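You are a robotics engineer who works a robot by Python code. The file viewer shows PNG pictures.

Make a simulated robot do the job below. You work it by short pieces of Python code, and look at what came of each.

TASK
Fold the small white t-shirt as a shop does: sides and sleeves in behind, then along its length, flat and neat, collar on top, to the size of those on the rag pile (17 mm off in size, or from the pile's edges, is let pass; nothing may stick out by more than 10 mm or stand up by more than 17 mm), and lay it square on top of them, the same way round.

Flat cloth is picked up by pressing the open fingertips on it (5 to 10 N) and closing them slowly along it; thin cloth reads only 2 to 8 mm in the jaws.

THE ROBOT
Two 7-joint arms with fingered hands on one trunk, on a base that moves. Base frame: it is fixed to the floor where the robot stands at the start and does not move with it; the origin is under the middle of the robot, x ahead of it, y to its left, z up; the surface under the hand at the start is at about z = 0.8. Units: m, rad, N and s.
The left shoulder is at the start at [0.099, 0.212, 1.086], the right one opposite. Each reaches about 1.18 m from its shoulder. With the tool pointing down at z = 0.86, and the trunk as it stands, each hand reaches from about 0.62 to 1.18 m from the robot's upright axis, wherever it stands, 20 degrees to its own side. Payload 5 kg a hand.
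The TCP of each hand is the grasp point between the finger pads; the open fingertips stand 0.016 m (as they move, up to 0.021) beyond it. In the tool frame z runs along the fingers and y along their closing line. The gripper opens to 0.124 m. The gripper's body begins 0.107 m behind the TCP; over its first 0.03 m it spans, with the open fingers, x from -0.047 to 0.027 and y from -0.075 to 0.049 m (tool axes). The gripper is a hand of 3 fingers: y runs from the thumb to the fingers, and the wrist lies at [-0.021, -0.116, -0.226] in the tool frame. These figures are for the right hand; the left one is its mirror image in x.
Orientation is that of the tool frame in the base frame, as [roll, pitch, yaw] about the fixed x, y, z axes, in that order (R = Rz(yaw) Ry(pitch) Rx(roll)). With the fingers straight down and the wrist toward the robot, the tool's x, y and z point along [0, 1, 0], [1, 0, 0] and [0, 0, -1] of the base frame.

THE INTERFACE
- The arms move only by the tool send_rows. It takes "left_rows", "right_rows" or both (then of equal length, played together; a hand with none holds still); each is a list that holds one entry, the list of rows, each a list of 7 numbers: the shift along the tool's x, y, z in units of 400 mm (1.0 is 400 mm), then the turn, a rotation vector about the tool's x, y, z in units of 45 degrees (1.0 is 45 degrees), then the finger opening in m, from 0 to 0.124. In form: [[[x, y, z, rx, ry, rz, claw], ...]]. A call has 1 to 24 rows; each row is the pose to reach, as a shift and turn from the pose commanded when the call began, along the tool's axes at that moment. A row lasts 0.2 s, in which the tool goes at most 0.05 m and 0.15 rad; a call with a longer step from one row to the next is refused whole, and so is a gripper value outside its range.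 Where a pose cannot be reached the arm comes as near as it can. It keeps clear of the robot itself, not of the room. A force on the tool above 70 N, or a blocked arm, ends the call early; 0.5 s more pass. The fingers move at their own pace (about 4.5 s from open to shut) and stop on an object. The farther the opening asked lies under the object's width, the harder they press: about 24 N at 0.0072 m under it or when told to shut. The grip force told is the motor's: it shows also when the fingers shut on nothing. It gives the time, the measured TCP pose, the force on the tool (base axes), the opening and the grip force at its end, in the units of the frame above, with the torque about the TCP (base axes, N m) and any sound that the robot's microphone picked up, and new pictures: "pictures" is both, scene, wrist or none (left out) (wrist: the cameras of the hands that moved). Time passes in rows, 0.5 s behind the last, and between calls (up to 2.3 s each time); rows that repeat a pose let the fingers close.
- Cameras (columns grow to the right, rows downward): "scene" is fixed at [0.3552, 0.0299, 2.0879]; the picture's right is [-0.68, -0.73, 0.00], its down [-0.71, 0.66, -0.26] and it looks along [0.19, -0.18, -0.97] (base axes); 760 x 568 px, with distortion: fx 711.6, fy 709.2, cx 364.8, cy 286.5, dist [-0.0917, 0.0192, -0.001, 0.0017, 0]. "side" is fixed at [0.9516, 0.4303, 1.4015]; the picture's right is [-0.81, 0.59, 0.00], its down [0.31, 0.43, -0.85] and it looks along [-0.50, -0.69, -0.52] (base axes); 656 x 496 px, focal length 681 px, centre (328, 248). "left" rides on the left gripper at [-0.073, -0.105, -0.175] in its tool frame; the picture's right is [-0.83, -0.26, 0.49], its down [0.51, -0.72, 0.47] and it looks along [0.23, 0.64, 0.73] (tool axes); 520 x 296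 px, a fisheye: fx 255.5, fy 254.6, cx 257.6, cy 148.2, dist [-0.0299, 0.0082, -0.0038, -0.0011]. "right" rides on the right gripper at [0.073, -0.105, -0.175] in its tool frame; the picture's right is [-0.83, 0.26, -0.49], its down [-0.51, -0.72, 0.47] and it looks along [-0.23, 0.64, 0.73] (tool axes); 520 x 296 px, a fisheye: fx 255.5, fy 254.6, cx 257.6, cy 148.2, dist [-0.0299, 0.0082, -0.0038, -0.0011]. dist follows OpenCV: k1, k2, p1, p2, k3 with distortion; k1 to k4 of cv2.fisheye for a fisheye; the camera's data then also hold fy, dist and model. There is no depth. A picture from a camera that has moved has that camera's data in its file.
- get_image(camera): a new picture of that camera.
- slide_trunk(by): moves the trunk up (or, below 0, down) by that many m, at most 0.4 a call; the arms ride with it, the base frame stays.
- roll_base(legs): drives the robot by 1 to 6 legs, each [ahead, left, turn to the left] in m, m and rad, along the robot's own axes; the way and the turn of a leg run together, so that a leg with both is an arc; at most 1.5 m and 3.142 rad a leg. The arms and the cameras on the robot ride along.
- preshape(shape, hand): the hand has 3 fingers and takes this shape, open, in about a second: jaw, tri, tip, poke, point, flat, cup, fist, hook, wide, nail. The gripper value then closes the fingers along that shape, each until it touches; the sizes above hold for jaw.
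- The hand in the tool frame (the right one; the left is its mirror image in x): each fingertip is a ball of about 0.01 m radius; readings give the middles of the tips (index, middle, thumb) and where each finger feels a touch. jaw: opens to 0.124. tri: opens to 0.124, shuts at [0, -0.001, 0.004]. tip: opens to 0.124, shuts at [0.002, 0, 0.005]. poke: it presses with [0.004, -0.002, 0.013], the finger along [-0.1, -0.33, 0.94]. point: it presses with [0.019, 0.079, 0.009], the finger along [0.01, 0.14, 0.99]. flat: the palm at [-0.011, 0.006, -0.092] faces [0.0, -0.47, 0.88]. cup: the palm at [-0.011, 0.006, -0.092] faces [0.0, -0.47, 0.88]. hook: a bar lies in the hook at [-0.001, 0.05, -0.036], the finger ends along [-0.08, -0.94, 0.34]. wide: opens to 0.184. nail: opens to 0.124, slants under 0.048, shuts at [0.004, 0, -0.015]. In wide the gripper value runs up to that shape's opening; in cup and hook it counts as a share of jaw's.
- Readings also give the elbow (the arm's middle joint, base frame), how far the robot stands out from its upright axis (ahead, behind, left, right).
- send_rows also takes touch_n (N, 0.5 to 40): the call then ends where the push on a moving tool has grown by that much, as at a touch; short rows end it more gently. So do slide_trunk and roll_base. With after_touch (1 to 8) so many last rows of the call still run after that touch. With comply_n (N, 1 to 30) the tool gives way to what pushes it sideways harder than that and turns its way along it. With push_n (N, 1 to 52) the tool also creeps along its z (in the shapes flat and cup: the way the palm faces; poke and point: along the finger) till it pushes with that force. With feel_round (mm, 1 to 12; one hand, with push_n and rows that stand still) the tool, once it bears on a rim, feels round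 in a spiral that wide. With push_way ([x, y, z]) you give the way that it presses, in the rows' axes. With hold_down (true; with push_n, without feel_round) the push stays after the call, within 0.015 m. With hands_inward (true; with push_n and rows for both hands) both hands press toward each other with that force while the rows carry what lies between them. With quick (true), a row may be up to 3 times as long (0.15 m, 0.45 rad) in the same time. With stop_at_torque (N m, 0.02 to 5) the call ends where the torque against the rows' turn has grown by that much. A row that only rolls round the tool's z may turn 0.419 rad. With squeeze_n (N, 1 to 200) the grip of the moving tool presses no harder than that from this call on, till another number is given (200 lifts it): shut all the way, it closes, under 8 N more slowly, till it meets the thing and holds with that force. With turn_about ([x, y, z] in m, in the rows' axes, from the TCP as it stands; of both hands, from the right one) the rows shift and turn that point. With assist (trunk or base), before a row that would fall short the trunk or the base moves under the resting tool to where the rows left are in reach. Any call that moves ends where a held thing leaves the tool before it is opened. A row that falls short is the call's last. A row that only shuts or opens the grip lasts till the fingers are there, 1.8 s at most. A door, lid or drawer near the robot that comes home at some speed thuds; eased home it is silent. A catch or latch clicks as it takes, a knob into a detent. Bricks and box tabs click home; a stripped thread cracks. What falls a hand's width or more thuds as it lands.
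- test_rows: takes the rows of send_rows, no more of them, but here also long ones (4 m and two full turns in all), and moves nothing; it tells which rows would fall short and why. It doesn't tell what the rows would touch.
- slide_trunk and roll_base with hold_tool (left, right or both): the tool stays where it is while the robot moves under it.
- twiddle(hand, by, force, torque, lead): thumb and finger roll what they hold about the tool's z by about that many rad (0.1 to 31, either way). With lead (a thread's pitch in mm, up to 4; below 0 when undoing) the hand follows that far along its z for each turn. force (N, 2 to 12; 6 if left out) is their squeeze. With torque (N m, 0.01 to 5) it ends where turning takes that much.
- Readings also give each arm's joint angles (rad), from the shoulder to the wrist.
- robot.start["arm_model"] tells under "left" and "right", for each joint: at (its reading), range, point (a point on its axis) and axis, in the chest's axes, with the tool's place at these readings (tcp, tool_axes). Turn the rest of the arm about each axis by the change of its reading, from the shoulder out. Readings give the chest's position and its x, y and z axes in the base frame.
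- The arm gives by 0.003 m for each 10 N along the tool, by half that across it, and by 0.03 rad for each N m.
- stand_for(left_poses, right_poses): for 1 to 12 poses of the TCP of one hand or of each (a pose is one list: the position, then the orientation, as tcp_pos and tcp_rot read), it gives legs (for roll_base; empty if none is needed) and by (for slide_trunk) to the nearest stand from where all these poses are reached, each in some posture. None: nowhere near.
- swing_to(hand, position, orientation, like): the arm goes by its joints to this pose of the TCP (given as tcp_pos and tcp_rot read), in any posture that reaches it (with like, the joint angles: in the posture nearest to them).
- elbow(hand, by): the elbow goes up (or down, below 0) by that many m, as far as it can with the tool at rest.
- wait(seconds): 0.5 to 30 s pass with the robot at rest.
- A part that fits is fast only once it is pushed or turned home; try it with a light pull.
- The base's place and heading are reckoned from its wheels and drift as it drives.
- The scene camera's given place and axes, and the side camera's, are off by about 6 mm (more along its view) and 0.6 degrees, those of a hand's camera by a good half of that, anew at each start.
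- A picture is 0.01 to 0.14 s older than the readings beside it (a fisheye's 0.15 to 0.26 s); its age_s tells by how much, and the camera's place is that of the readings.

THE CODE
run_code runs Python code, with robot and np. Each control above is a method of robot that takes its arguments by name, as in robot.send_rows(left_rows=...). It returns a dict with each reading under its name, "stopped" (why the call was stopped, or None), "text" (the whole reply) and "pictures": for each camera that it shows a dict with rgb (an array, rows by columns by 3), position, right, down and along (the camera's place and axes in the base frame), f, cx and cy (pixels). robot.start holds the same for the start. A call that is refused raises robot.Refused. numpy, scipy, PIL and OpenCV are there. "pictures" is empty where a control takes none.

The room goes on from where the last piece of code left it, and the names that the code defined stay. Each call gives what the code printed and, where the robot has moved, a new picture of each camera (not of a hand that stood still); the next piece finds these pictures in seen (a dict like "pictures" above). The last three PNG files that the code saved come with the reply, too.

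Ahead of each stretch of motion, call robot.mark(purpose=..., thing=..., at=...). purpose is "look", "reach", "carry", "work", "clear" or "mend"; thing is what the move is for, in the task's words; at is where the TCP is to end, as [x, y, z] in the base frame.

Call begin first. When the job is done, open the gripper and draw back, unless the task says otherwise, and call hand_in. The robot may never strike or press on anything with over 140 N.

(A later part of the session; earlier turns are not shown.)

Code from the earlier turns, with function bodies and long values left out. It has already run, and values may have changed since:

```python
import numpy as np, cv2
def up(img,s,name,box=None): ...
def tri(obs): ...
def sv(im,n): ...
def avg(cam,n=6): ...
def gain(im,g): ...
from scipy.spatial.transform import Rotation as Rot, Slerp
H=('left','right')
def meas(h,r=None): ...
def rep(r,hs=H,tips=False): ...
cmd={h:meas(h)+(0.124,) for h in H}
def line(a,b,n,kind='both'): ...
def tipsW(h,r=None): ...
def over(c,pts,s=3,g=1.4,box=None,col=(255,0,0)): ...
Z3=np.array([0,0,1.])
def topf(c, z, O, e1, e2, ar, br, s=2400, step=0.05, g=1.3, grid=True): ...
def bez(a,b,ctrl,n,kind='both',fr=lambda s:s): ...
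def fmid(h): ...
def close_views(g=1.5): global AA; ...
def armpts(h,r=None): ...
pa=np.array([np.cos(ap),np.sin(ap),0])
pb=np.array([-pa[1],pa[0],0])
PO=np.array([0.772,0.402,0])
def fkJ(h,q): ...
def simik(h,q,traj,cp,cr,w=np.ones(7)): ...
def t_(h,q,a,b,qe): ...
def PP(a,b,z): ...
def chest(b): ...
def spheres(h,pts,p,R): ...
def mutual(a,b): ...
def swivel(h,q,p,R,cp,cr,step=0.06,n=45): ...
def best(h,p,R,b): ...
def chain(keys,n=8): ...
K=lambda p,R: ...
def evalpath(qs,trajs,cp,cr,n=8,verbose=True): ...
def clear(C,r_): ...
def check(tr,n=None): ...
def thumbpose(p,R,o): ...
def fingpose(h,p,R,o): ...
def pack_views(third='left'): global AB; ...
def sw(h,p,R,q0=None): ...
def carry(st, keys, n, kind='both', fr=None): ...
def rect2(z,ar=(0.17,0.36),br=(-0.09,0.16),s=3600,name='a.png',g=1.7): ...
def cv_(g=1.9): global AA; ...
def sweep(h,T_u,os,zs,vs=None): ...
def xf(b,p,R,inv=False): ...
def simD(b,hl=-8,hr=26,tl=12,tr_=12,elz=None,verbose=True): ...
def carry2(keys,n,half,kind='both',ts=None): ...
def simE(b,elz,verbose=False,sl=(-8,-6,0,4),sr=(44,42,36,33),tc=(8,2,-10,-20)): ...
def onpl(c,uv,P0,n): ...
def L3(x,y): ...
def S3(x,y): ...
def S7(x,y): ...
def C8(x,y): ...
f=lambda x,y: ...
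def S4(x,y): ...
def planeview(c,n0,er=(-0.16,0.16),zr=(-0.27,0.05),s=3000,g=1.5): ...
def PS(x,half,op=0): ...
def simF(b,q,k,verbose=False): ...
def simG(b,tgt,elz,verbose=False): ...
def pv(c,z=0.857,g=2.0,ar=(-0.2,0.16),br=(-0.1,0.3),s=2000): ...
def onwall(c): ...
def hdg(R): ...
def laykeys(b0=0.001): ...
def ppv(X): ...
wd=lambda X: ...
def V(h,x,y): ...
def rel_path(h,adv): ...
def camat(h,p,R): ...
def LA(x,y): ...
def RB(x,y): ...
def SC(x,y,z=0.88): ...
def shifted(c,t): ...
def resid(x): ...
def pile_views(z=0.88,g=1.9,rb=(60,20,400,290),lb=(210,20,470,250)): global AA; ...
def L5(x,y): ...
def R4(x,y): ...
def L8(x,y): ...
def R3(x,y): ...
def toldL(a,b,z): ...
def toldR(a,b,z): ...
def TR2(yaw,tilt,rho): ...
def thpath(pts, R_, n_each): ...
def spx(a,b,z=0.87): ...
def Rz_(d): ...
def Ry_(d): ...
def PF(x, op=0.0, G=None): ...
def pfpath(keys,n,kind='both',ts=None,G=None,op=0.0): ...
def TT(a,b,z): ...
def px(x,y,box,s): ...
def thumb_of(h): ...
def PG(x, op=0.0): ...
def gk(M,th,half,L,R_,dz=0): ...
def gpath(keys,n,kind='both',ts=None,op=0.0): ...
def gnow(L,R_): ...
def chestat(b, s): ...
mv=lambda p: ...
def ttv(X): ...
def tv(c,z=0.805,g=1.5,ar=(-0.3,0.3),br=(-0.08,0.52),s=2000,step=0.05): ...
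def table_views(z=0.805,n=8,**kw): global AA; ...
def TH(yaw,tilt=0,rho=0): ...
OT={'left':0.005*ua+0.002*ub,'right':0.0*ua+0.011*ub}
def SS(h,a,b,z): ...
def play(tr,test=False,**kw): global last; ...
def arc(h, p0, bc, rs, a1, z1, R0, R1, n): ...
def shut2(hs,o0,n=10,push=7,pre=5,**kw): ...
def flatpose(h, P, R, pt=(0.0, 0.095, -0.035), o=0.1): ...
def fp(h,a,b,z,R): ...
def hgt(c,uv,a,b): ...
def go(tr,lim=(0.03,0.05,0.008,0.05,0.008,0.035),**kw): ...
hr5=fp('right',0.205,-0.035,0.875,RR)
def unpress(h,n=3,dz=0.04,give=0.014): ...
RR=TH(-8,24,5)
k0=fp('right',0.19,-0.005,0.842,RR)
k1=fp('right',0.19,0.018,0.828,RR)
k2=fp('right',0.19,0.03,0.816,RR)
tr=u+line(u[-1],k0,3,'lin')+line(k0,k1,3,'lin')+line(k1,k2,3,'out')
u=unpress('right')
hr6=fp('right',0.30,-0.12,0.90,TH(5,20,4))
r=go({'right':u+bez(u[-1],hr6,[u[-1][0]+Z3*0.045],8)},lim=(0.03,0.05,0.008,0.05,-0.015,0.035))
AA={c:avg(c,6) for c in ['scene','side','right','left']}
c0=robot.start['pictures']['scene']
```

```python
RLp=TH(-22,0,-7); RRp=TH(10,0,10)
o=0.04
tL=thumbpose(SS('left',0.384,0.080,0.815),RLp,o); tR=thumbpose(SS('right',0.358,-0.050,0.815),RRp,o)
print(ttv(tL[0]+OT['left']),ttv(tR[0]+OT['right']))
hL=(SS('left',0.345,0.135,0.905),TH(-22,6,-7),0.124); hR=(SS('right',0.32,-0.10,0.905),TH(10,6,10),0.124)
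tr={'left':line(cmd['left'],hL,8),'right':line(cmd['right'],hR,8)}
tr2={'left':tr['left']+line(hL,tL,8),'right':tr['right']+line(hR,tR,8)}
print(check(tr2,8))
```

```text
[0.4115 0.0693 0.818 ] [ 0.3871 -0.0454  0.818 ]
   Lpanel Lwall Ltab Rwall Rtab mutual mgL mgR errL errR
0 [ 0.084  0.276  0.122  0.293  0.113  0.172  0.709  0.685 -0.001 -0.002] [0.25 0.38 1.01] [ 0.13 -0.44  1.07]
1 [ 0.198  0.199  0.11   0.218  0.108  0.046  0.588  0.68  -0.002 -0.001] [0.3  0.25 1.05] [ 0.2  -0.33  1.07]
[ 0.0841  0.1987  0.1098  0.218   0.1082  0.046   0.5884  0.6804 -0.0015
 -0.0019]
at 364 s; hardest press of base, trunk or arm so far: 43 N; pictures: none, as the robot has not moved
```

```python
cmd['left']=(*meas('left'),0.124)
tr={'left':line(cmd['left'],hL,8),'right':line(cmd['right'],hR,8)}
robot.mark(purpose='reach',thing='small white t-shirt',at=list(tL[0]))
r=go(tr)
last=robot.preshape(shape='jaw',hand='left'); last=robot.preshape(shape='jaw',hand='right'); rep(last,H,True)
for h in H: print(h,(meas(h)[0]-cmd[h][0]).round(4)); cmd[h]=(meas(h)[0],cmd[h][1],0.124)
AA={c:avg(c,6) for c in ['scene','side','right','left']}
sv(over(AA['left'],[],s=4,g=1.4,box=(220,30,520,296)),'a.png')
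sv(over(AA['right'],[],s=4,g=1.4,box=(0,30,300,296)),'b.png')
up(gain(AA['side']['rgb'],1.2),4,'c.png',(120,330,420,496))
```

```text
Lpanel Lwall Ltab Rwall Rtab mutual mgL mgR errL errR
0 [ 0.085  0.276  0.122  0.293  0.113  0.172  0.709  0.685 -0.001 -0.002] [0.25 0.38 1.01] [ 0.13 -0.44  1.07]
t 368.2 stopped None
  left [0.7214 0.0498 0.9038] yaw -30.1 z [ 0.029 -0.158 -0.987] F [0.1, 0.3, 0.1] op 0.1185 gf 0.1 [[-0.009, 0.0708, 0.0041], [0.0156, 0.0722, 0.0046], [-0.0001, -0.0733, 0.0026]]
  right [ 0.6644 -0.1881  0.9057] yaw 0.1 z [ 0.105  0.171 -0.98 ] F [-0.1, -1.0, -0.6] op 0.1191 gf 0.0 [[0.0088, 0.0696, 0.0039], [-0.0152, 0.0742, 0.0054], [0.01, -0.0636, 0.0054]]
   {'hardest press of base, trunk or arm so far': '43 N'}
left [ 0.0001  0.0004 -0.0012]
right [0.0001 0.0005 0.0007]
at 368 s; hardest press of base, trunk or arm so far: 43 N; pictures: scene, right, left, side, a.png, b.png, c.png
```

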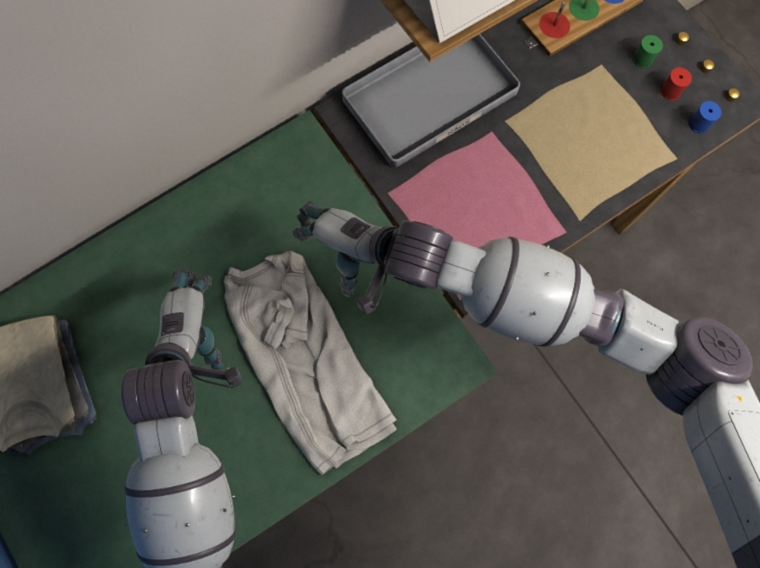

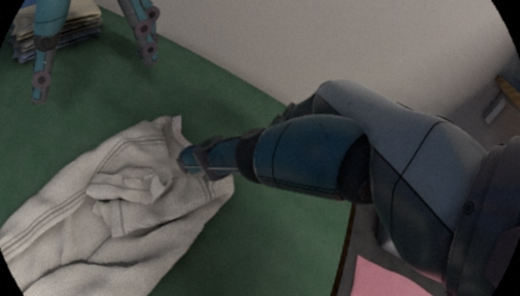

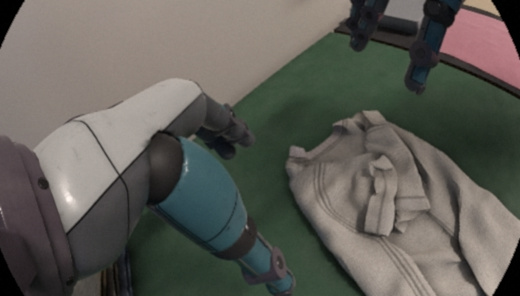

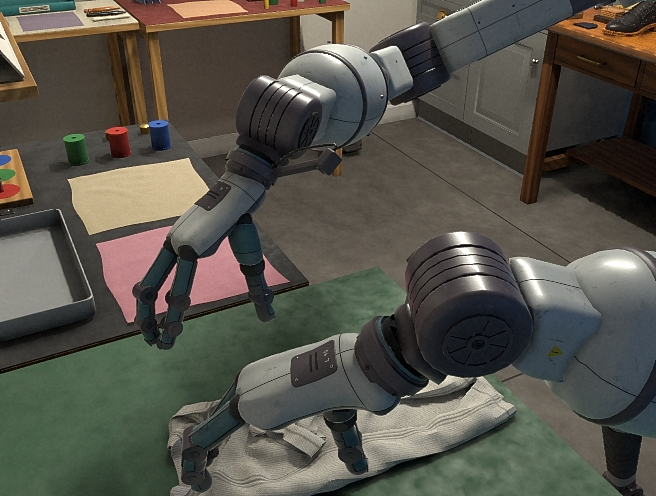

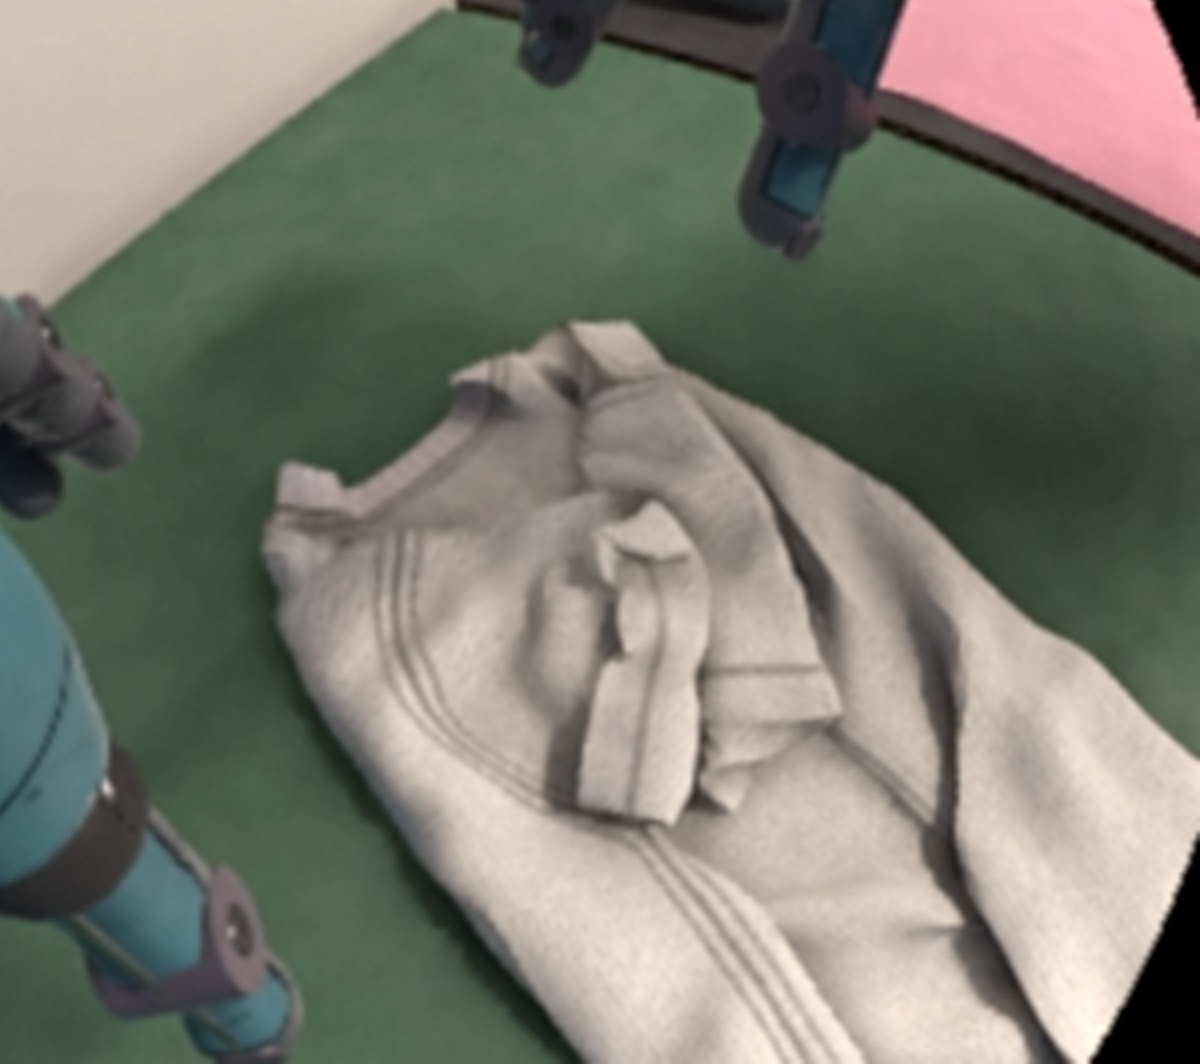

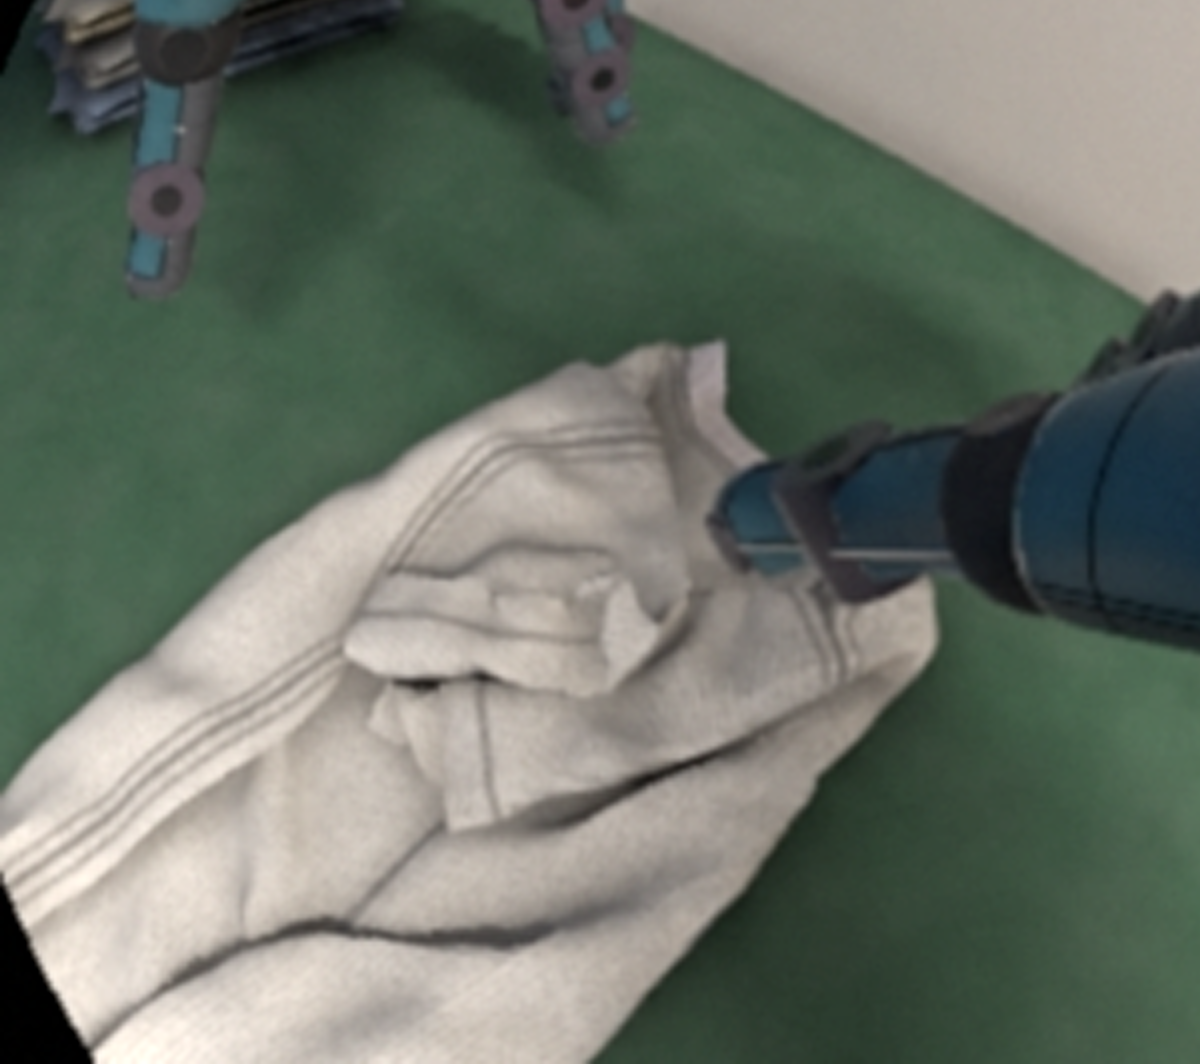

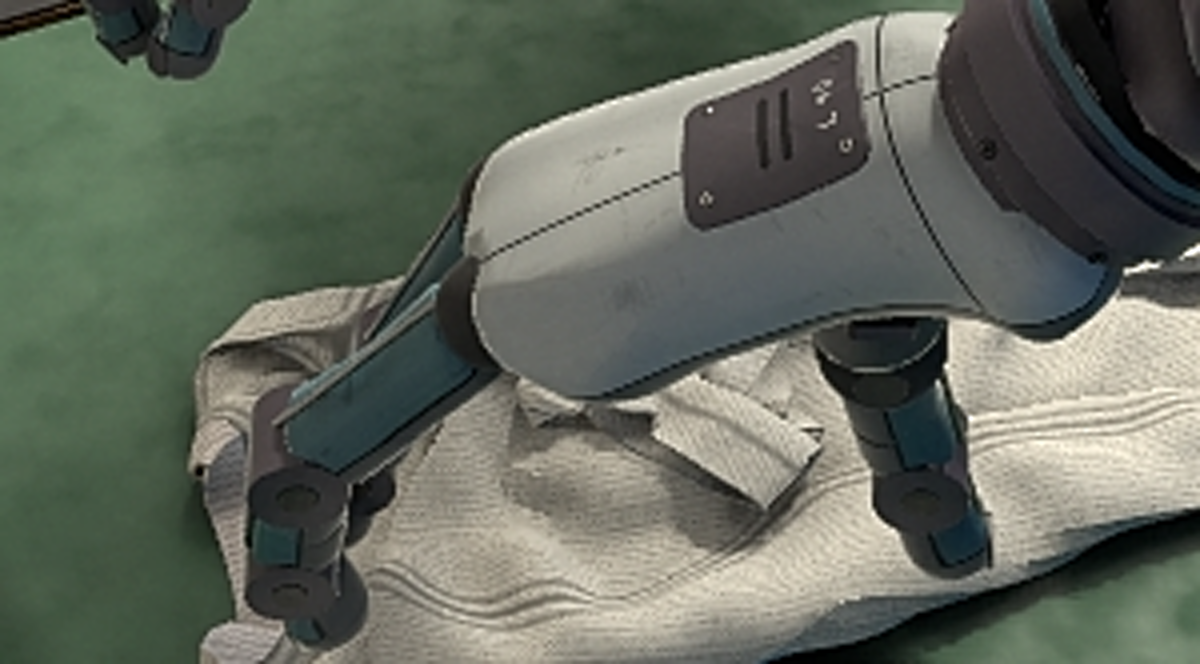

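```python
def tipsof(h,pose):
    p,R,o=pose; sg=1 if h=='right' else -1
    return np.array([p+R@np.array(t) for t in ([sg*0.009,o/2+0.0098,0.005],[-sg*0.0155,o/2+0.0103,0.005],[0,-(o/2+0.0105),0.003])])
def tvo(c,z,pts,ar,br,s=3500,g=1.4,step=0.02):
    im=tv(c,z,g=g,ar=ar,br=br,s=s,step=step).copy()
    for X in pts:
        v=ttv(X); cv2.circle(im,(int((-v[1]-ar[0])*s),int((br[1]-v[0])*s)),int(0.01*s),(255,0,0),2)
    return im
def hc(h):
    c=dict(AA[h]); c['position']=c['position']+OT[h]; return c
pts=list(tipsof('left',tL)+OT['left'])+list(tipsof('right',tR)+OT['right'])
kw=dict(ar=(-0.13,0.11),br=(0.30,0.48),s=3500)
sv(np.vstack([tvo(AA['scene'],0.815,pts,**kw),tvo(hc('left'),0.815,pts,**kw)]),'a.png'); sv(tvo(hc('right'),0.815,pts,**kw),'b.png')
print(ttv(tri([(hc('left'),px(283,465,(220,30),4)),(hc('right'),px(724,341,(0,30),4))])[0]), ttv(tri([(hc('left'),px(570,322,(220,30),4)),(hc('right'),px(922,577,(0,30),4))])[0]))
```

```text
[0.4419 0.0507 0.8172] [ 0.4014 -0.0588  0.8133]
at 368 s; hardest press of base, trunk or arm so far: 43 N; pictures: a.png, b.png
```

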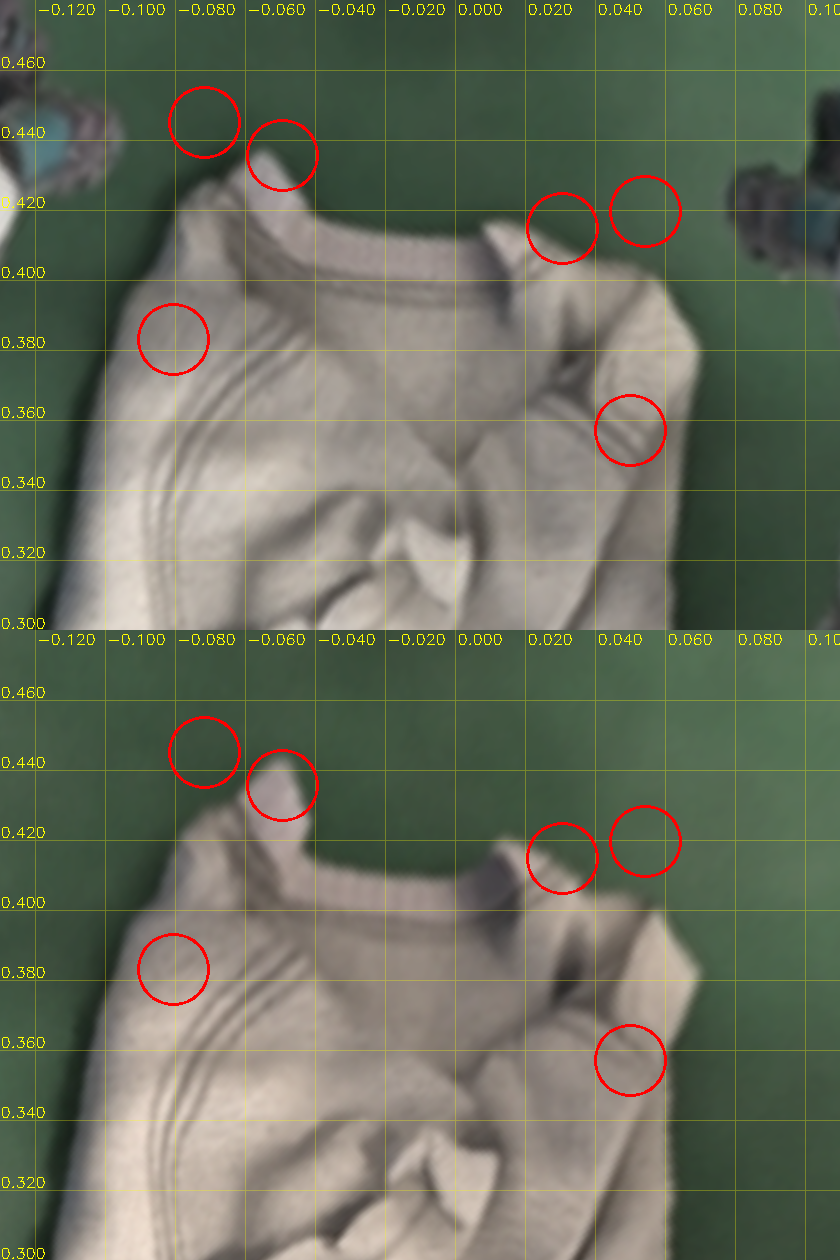

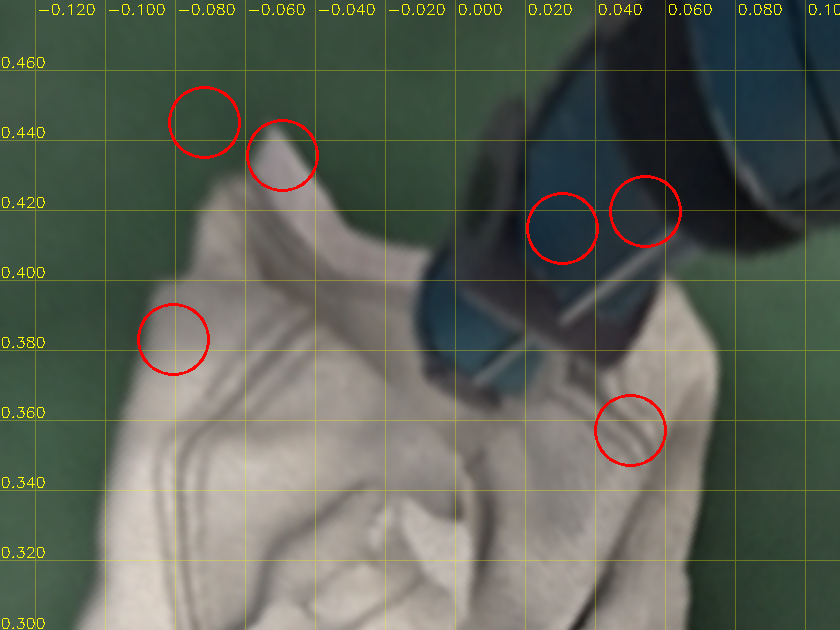

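```python
RLp=TH(-20,2.5,-7); RRp=TH(8,2.5,10); o=0.050
tL=thumbpose(SS('left',0.379,0.079,0.813),RLp,o); tR=thumbpose(SS('right',0.353,-0.048,0.813),RRp,o)
tg={'left':tL,'right':tR}
for h in H: print(h,[ttv(x+OT[h]) for x in tipsof(h,tg[h])])
tr={}
for h in H:
    pre=(tg[h][0]+Z3*0.022,tg[h][1],o)
    tr[h]=bez(cmd[h],pre,[pre[0]+Z3*0.045],14,fr=lambda s:min(1,1.25*s))
    tr[h]+=line(pre,(tg[h][0]+Z3*0.003,tg[h][1],o),4,'out')
robot.mark(purpose='reach',thing='small white t-shirt',at=list(tL[0]))
r=go(tr); rep(r)
for h in H: print(h,[ttv(x+OT[h]) for x in tipsW(h)])
AA={c:avg(c,6) for c in ['scene','side','right','left']}
sv(over(AA['left'],tipsW('left'),s=6,g=1.7,box=(180,100,380,280)),'a.png')
sv(over(AA['right'],tipsW('right'),s=6,g=1.7,box=(140,100,340,280)),'b.png')
up(gain(AA['side']['rgb'],1.3),5,'c.png',(110,330,330,496))
```

```text
left [array([0.4411, 0.047 , 0.8151]), array([0.4499, 0.0697, 0.8121]), array([0.3781, 0.0793, 0.813 ])]
right [array([ 0.4204, -0.0298,  0.8156]), array([ 0.4243, -0.0536,  0.8113]), array([ 0.352 , -0.0481,  0.813 ])]
   Lpanel Lwall Ltab Rwall Rtab mutual mgL mgR errL errR
0 [ 0.198  0.203  0.111  0.223  0.109  0.037  0.602  0.693 -0.001 -0.   ] [0.29 0.26 1.04] [ 0.19 -0.33  1.06]
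t 372.3 stopped None
  left [ 0.777  -0.0271  0.8229] yaw -28.4 z [-0.023 -0.128 -0.991] F [0.0, 0.3, 3.4] op 0.0502 gf 0.2 
  right [ 0.7391 -0.1446  0.823 ] yaw -1.2 z [ 0.049  0.17  -0.984] F [-0.3, -0.2, 4.2] op 0.0505 gf 0.0 
   {"left joints allow a turn about the tool's z of": [0.524, -1.396], "right joints allow a turn about the tool's z of": [1.396, -0.873], 'hardest press of base, trunk or arm so far': '43 N'}
left [array([0.4415, 0.0476, 0.8207]), array([0.4502, 0.0702, 0.817 ]), array([0.3784, 0.0789, 0.8176])]
right [array([ 0.4203, -0.0319,  0.8208]), array([ 0.4239, -0.0544,  0.8172]), array([ 0.3519, -0.0482,  0.8186])]
at 372 s; hardest press of base, trunk or arm so far: 43 N; pictures: scene, right, left, side, a.png, b.png, c.png
```

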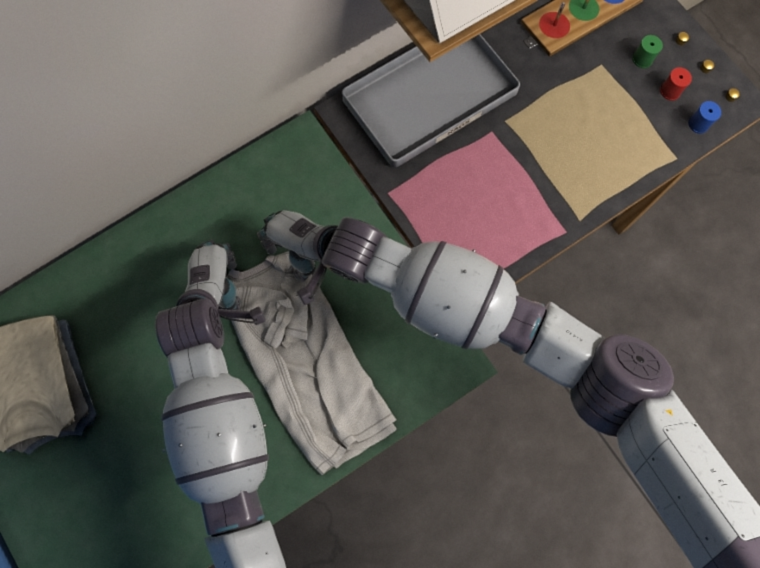

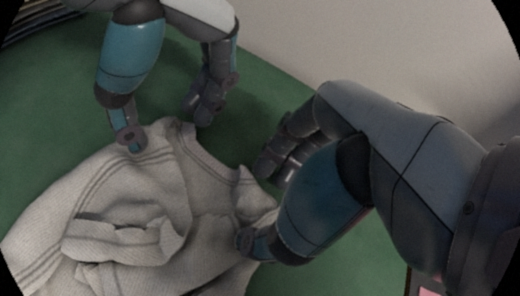

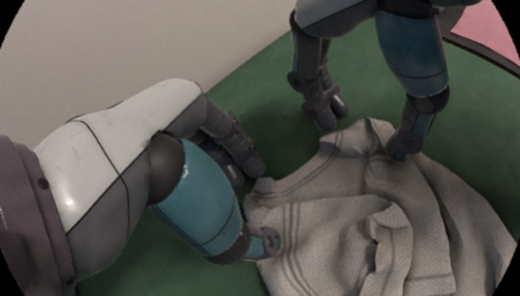

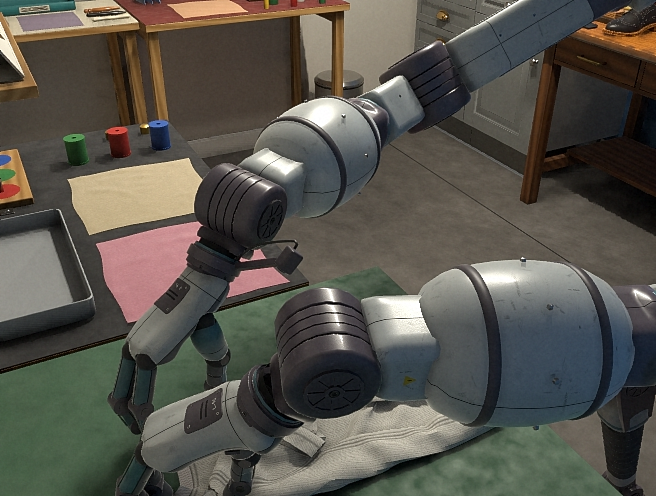

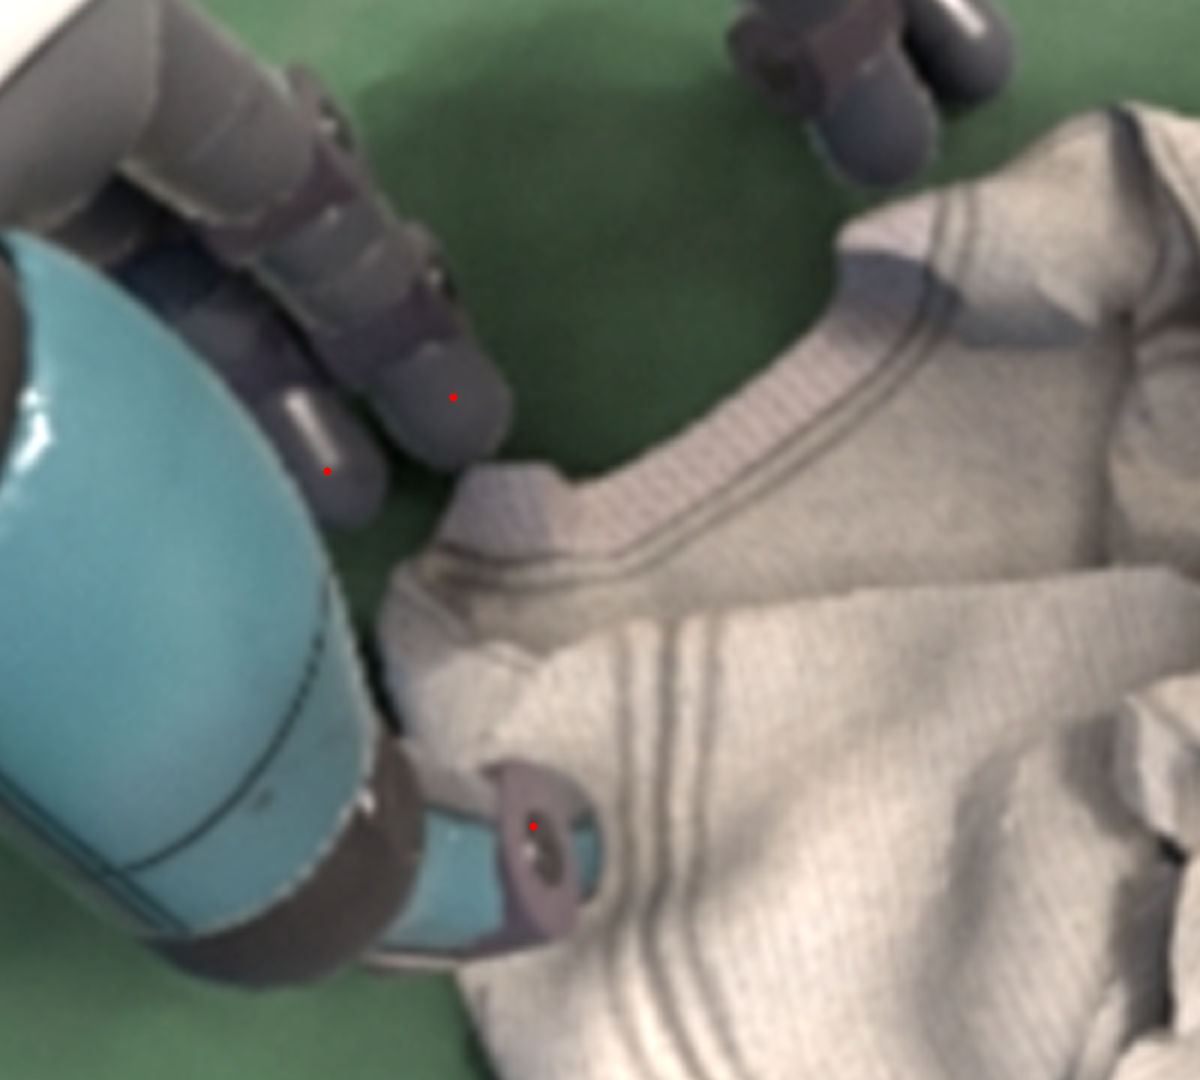

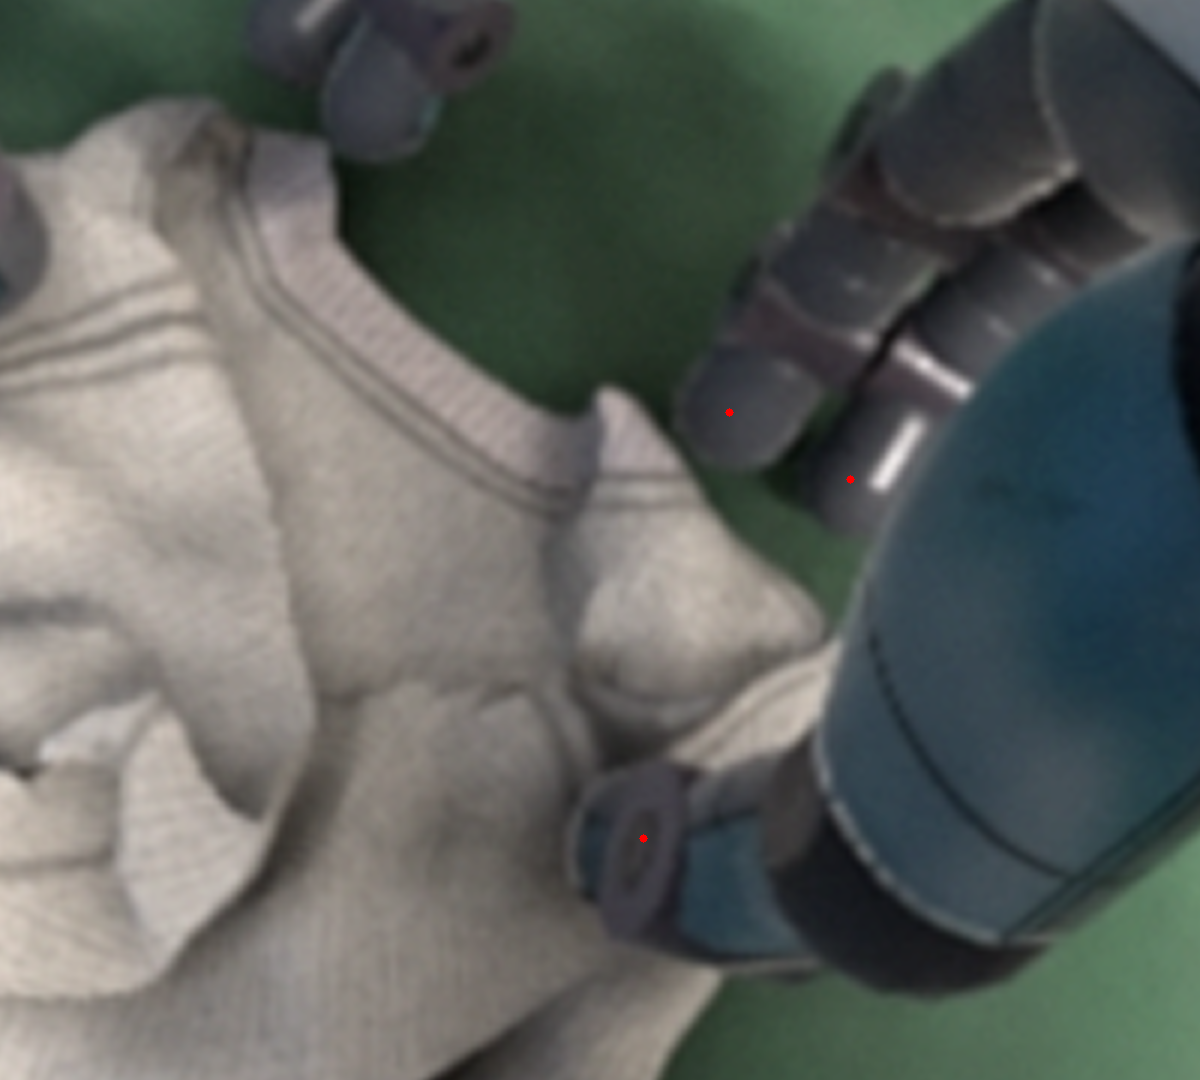

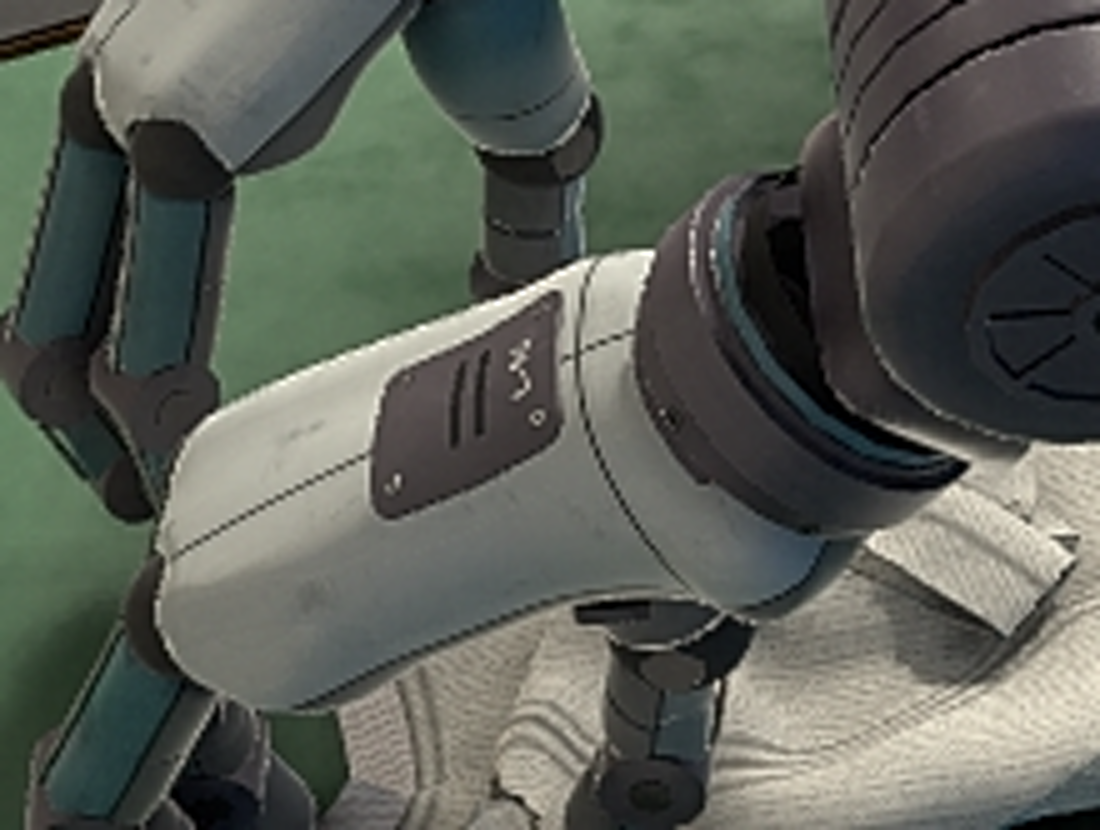

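```python
Rn={'left':TH(-20,-2.5,-7),'right':TH(8,-2.5,10)}
tr={}
for h in H:
    cmd[h]=(meas(h)[0]-Z3*0.001,cmd[h][1],o); th0=thumb_of(h)
    sl=Slerp([0,1],Rot.from_matrix([cmd[h][1],Rn[h]]))
    t=[thumbpose(th0,sl(i/3).as_matrix(),o) for i in (1,2,3)]; t+=[t[-1]]*2
    t+=[(t[-1][0],Rn[h],x) for x in list(np.linspace(o,0,13)[1:])+[0,0,0]]
    tr[h]=t
robot.mark(purpose='reach',thing='small white t-shirt',at=list(tr['left'][-1][0]))
r=play(tr,push_n=7); rep(r,H,True)
for h in H: print(h,[ttv(x+OT[h]) for x in tipsW(h)],r.get(h+'_touch'))
AA={c:avg(c,6) for c in ['scene','side','right','left']}
sv(over(AA['left'],[],s=5,g=1.7,box=(200,50,460,280)),'a.png')
sv(over(AA['right'],[],s=5,g=1.7,box=(60,50,320,280)),'b.png')
up(gain(AA['side']['rgb'],1.3),5,'c.png',(110,330,330,496))
```

```text
t 380.0 stopped None
  left [ 0.7766 -0.0282  0.8187] yaw -29.3 z [-0.093 -0.088 -0.992] F [1.3, 1.4, 7.0] op 0.0095 gf 24.0 [[-0.0093, 0.0119, 0.0039], [0.0149, 0.0132, 0.004], [-0.0021, -0.0093, 0.0016]]
  right [ 0.7393 -0.1424  0.8181] yaw -0.5 z [-0.04   0.171 -0.985] F [-1.4, -1.2, 8.5] op 0.0103 gf 24.1 [[0.0088, 0.0143, 0.0036], [-0.0166, 0.0122, 0.0032], [0.0009, -0.0091, 0.0008]]
   {'left_mean force': [1.03, 0.16, 6.56], 'left_touch': [None, [0.0218, 0.009, 0.014], None], 'right_mean force': [0.23, -0.62, 6.55], 'right_touch': [None, [-0.0219, 0.0079, 0.0141], None], "left joints allow a turn about the tool's z of": [0.349, -1.222], "right joints allow a turn about the tool's z of": [1.222, -0.698], 'hardest press of base, trunk or arm so far': '43 N'}
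left [array([0.4191, 0.0535, 0.8155]), array([0.4286, 0.0756, 0.8124]), array([0.4019, 0.0679, 0.8177])] [None, [0.0218, 0.009, 0.014], None]
right [array([ 0.3998, -0.0316,  0.8155]), array([ 0.4012, -0.0567,  0.8116]), array([ 0.3779, -0.0431,  0.8178])] [None, [-0.0219, 0.0079, 0.0141], None]
at 381 s; hardest press of base, trunk or arm so far: 43 N; pictures: scene, right, left, side, a.png, b.png, c.png
```

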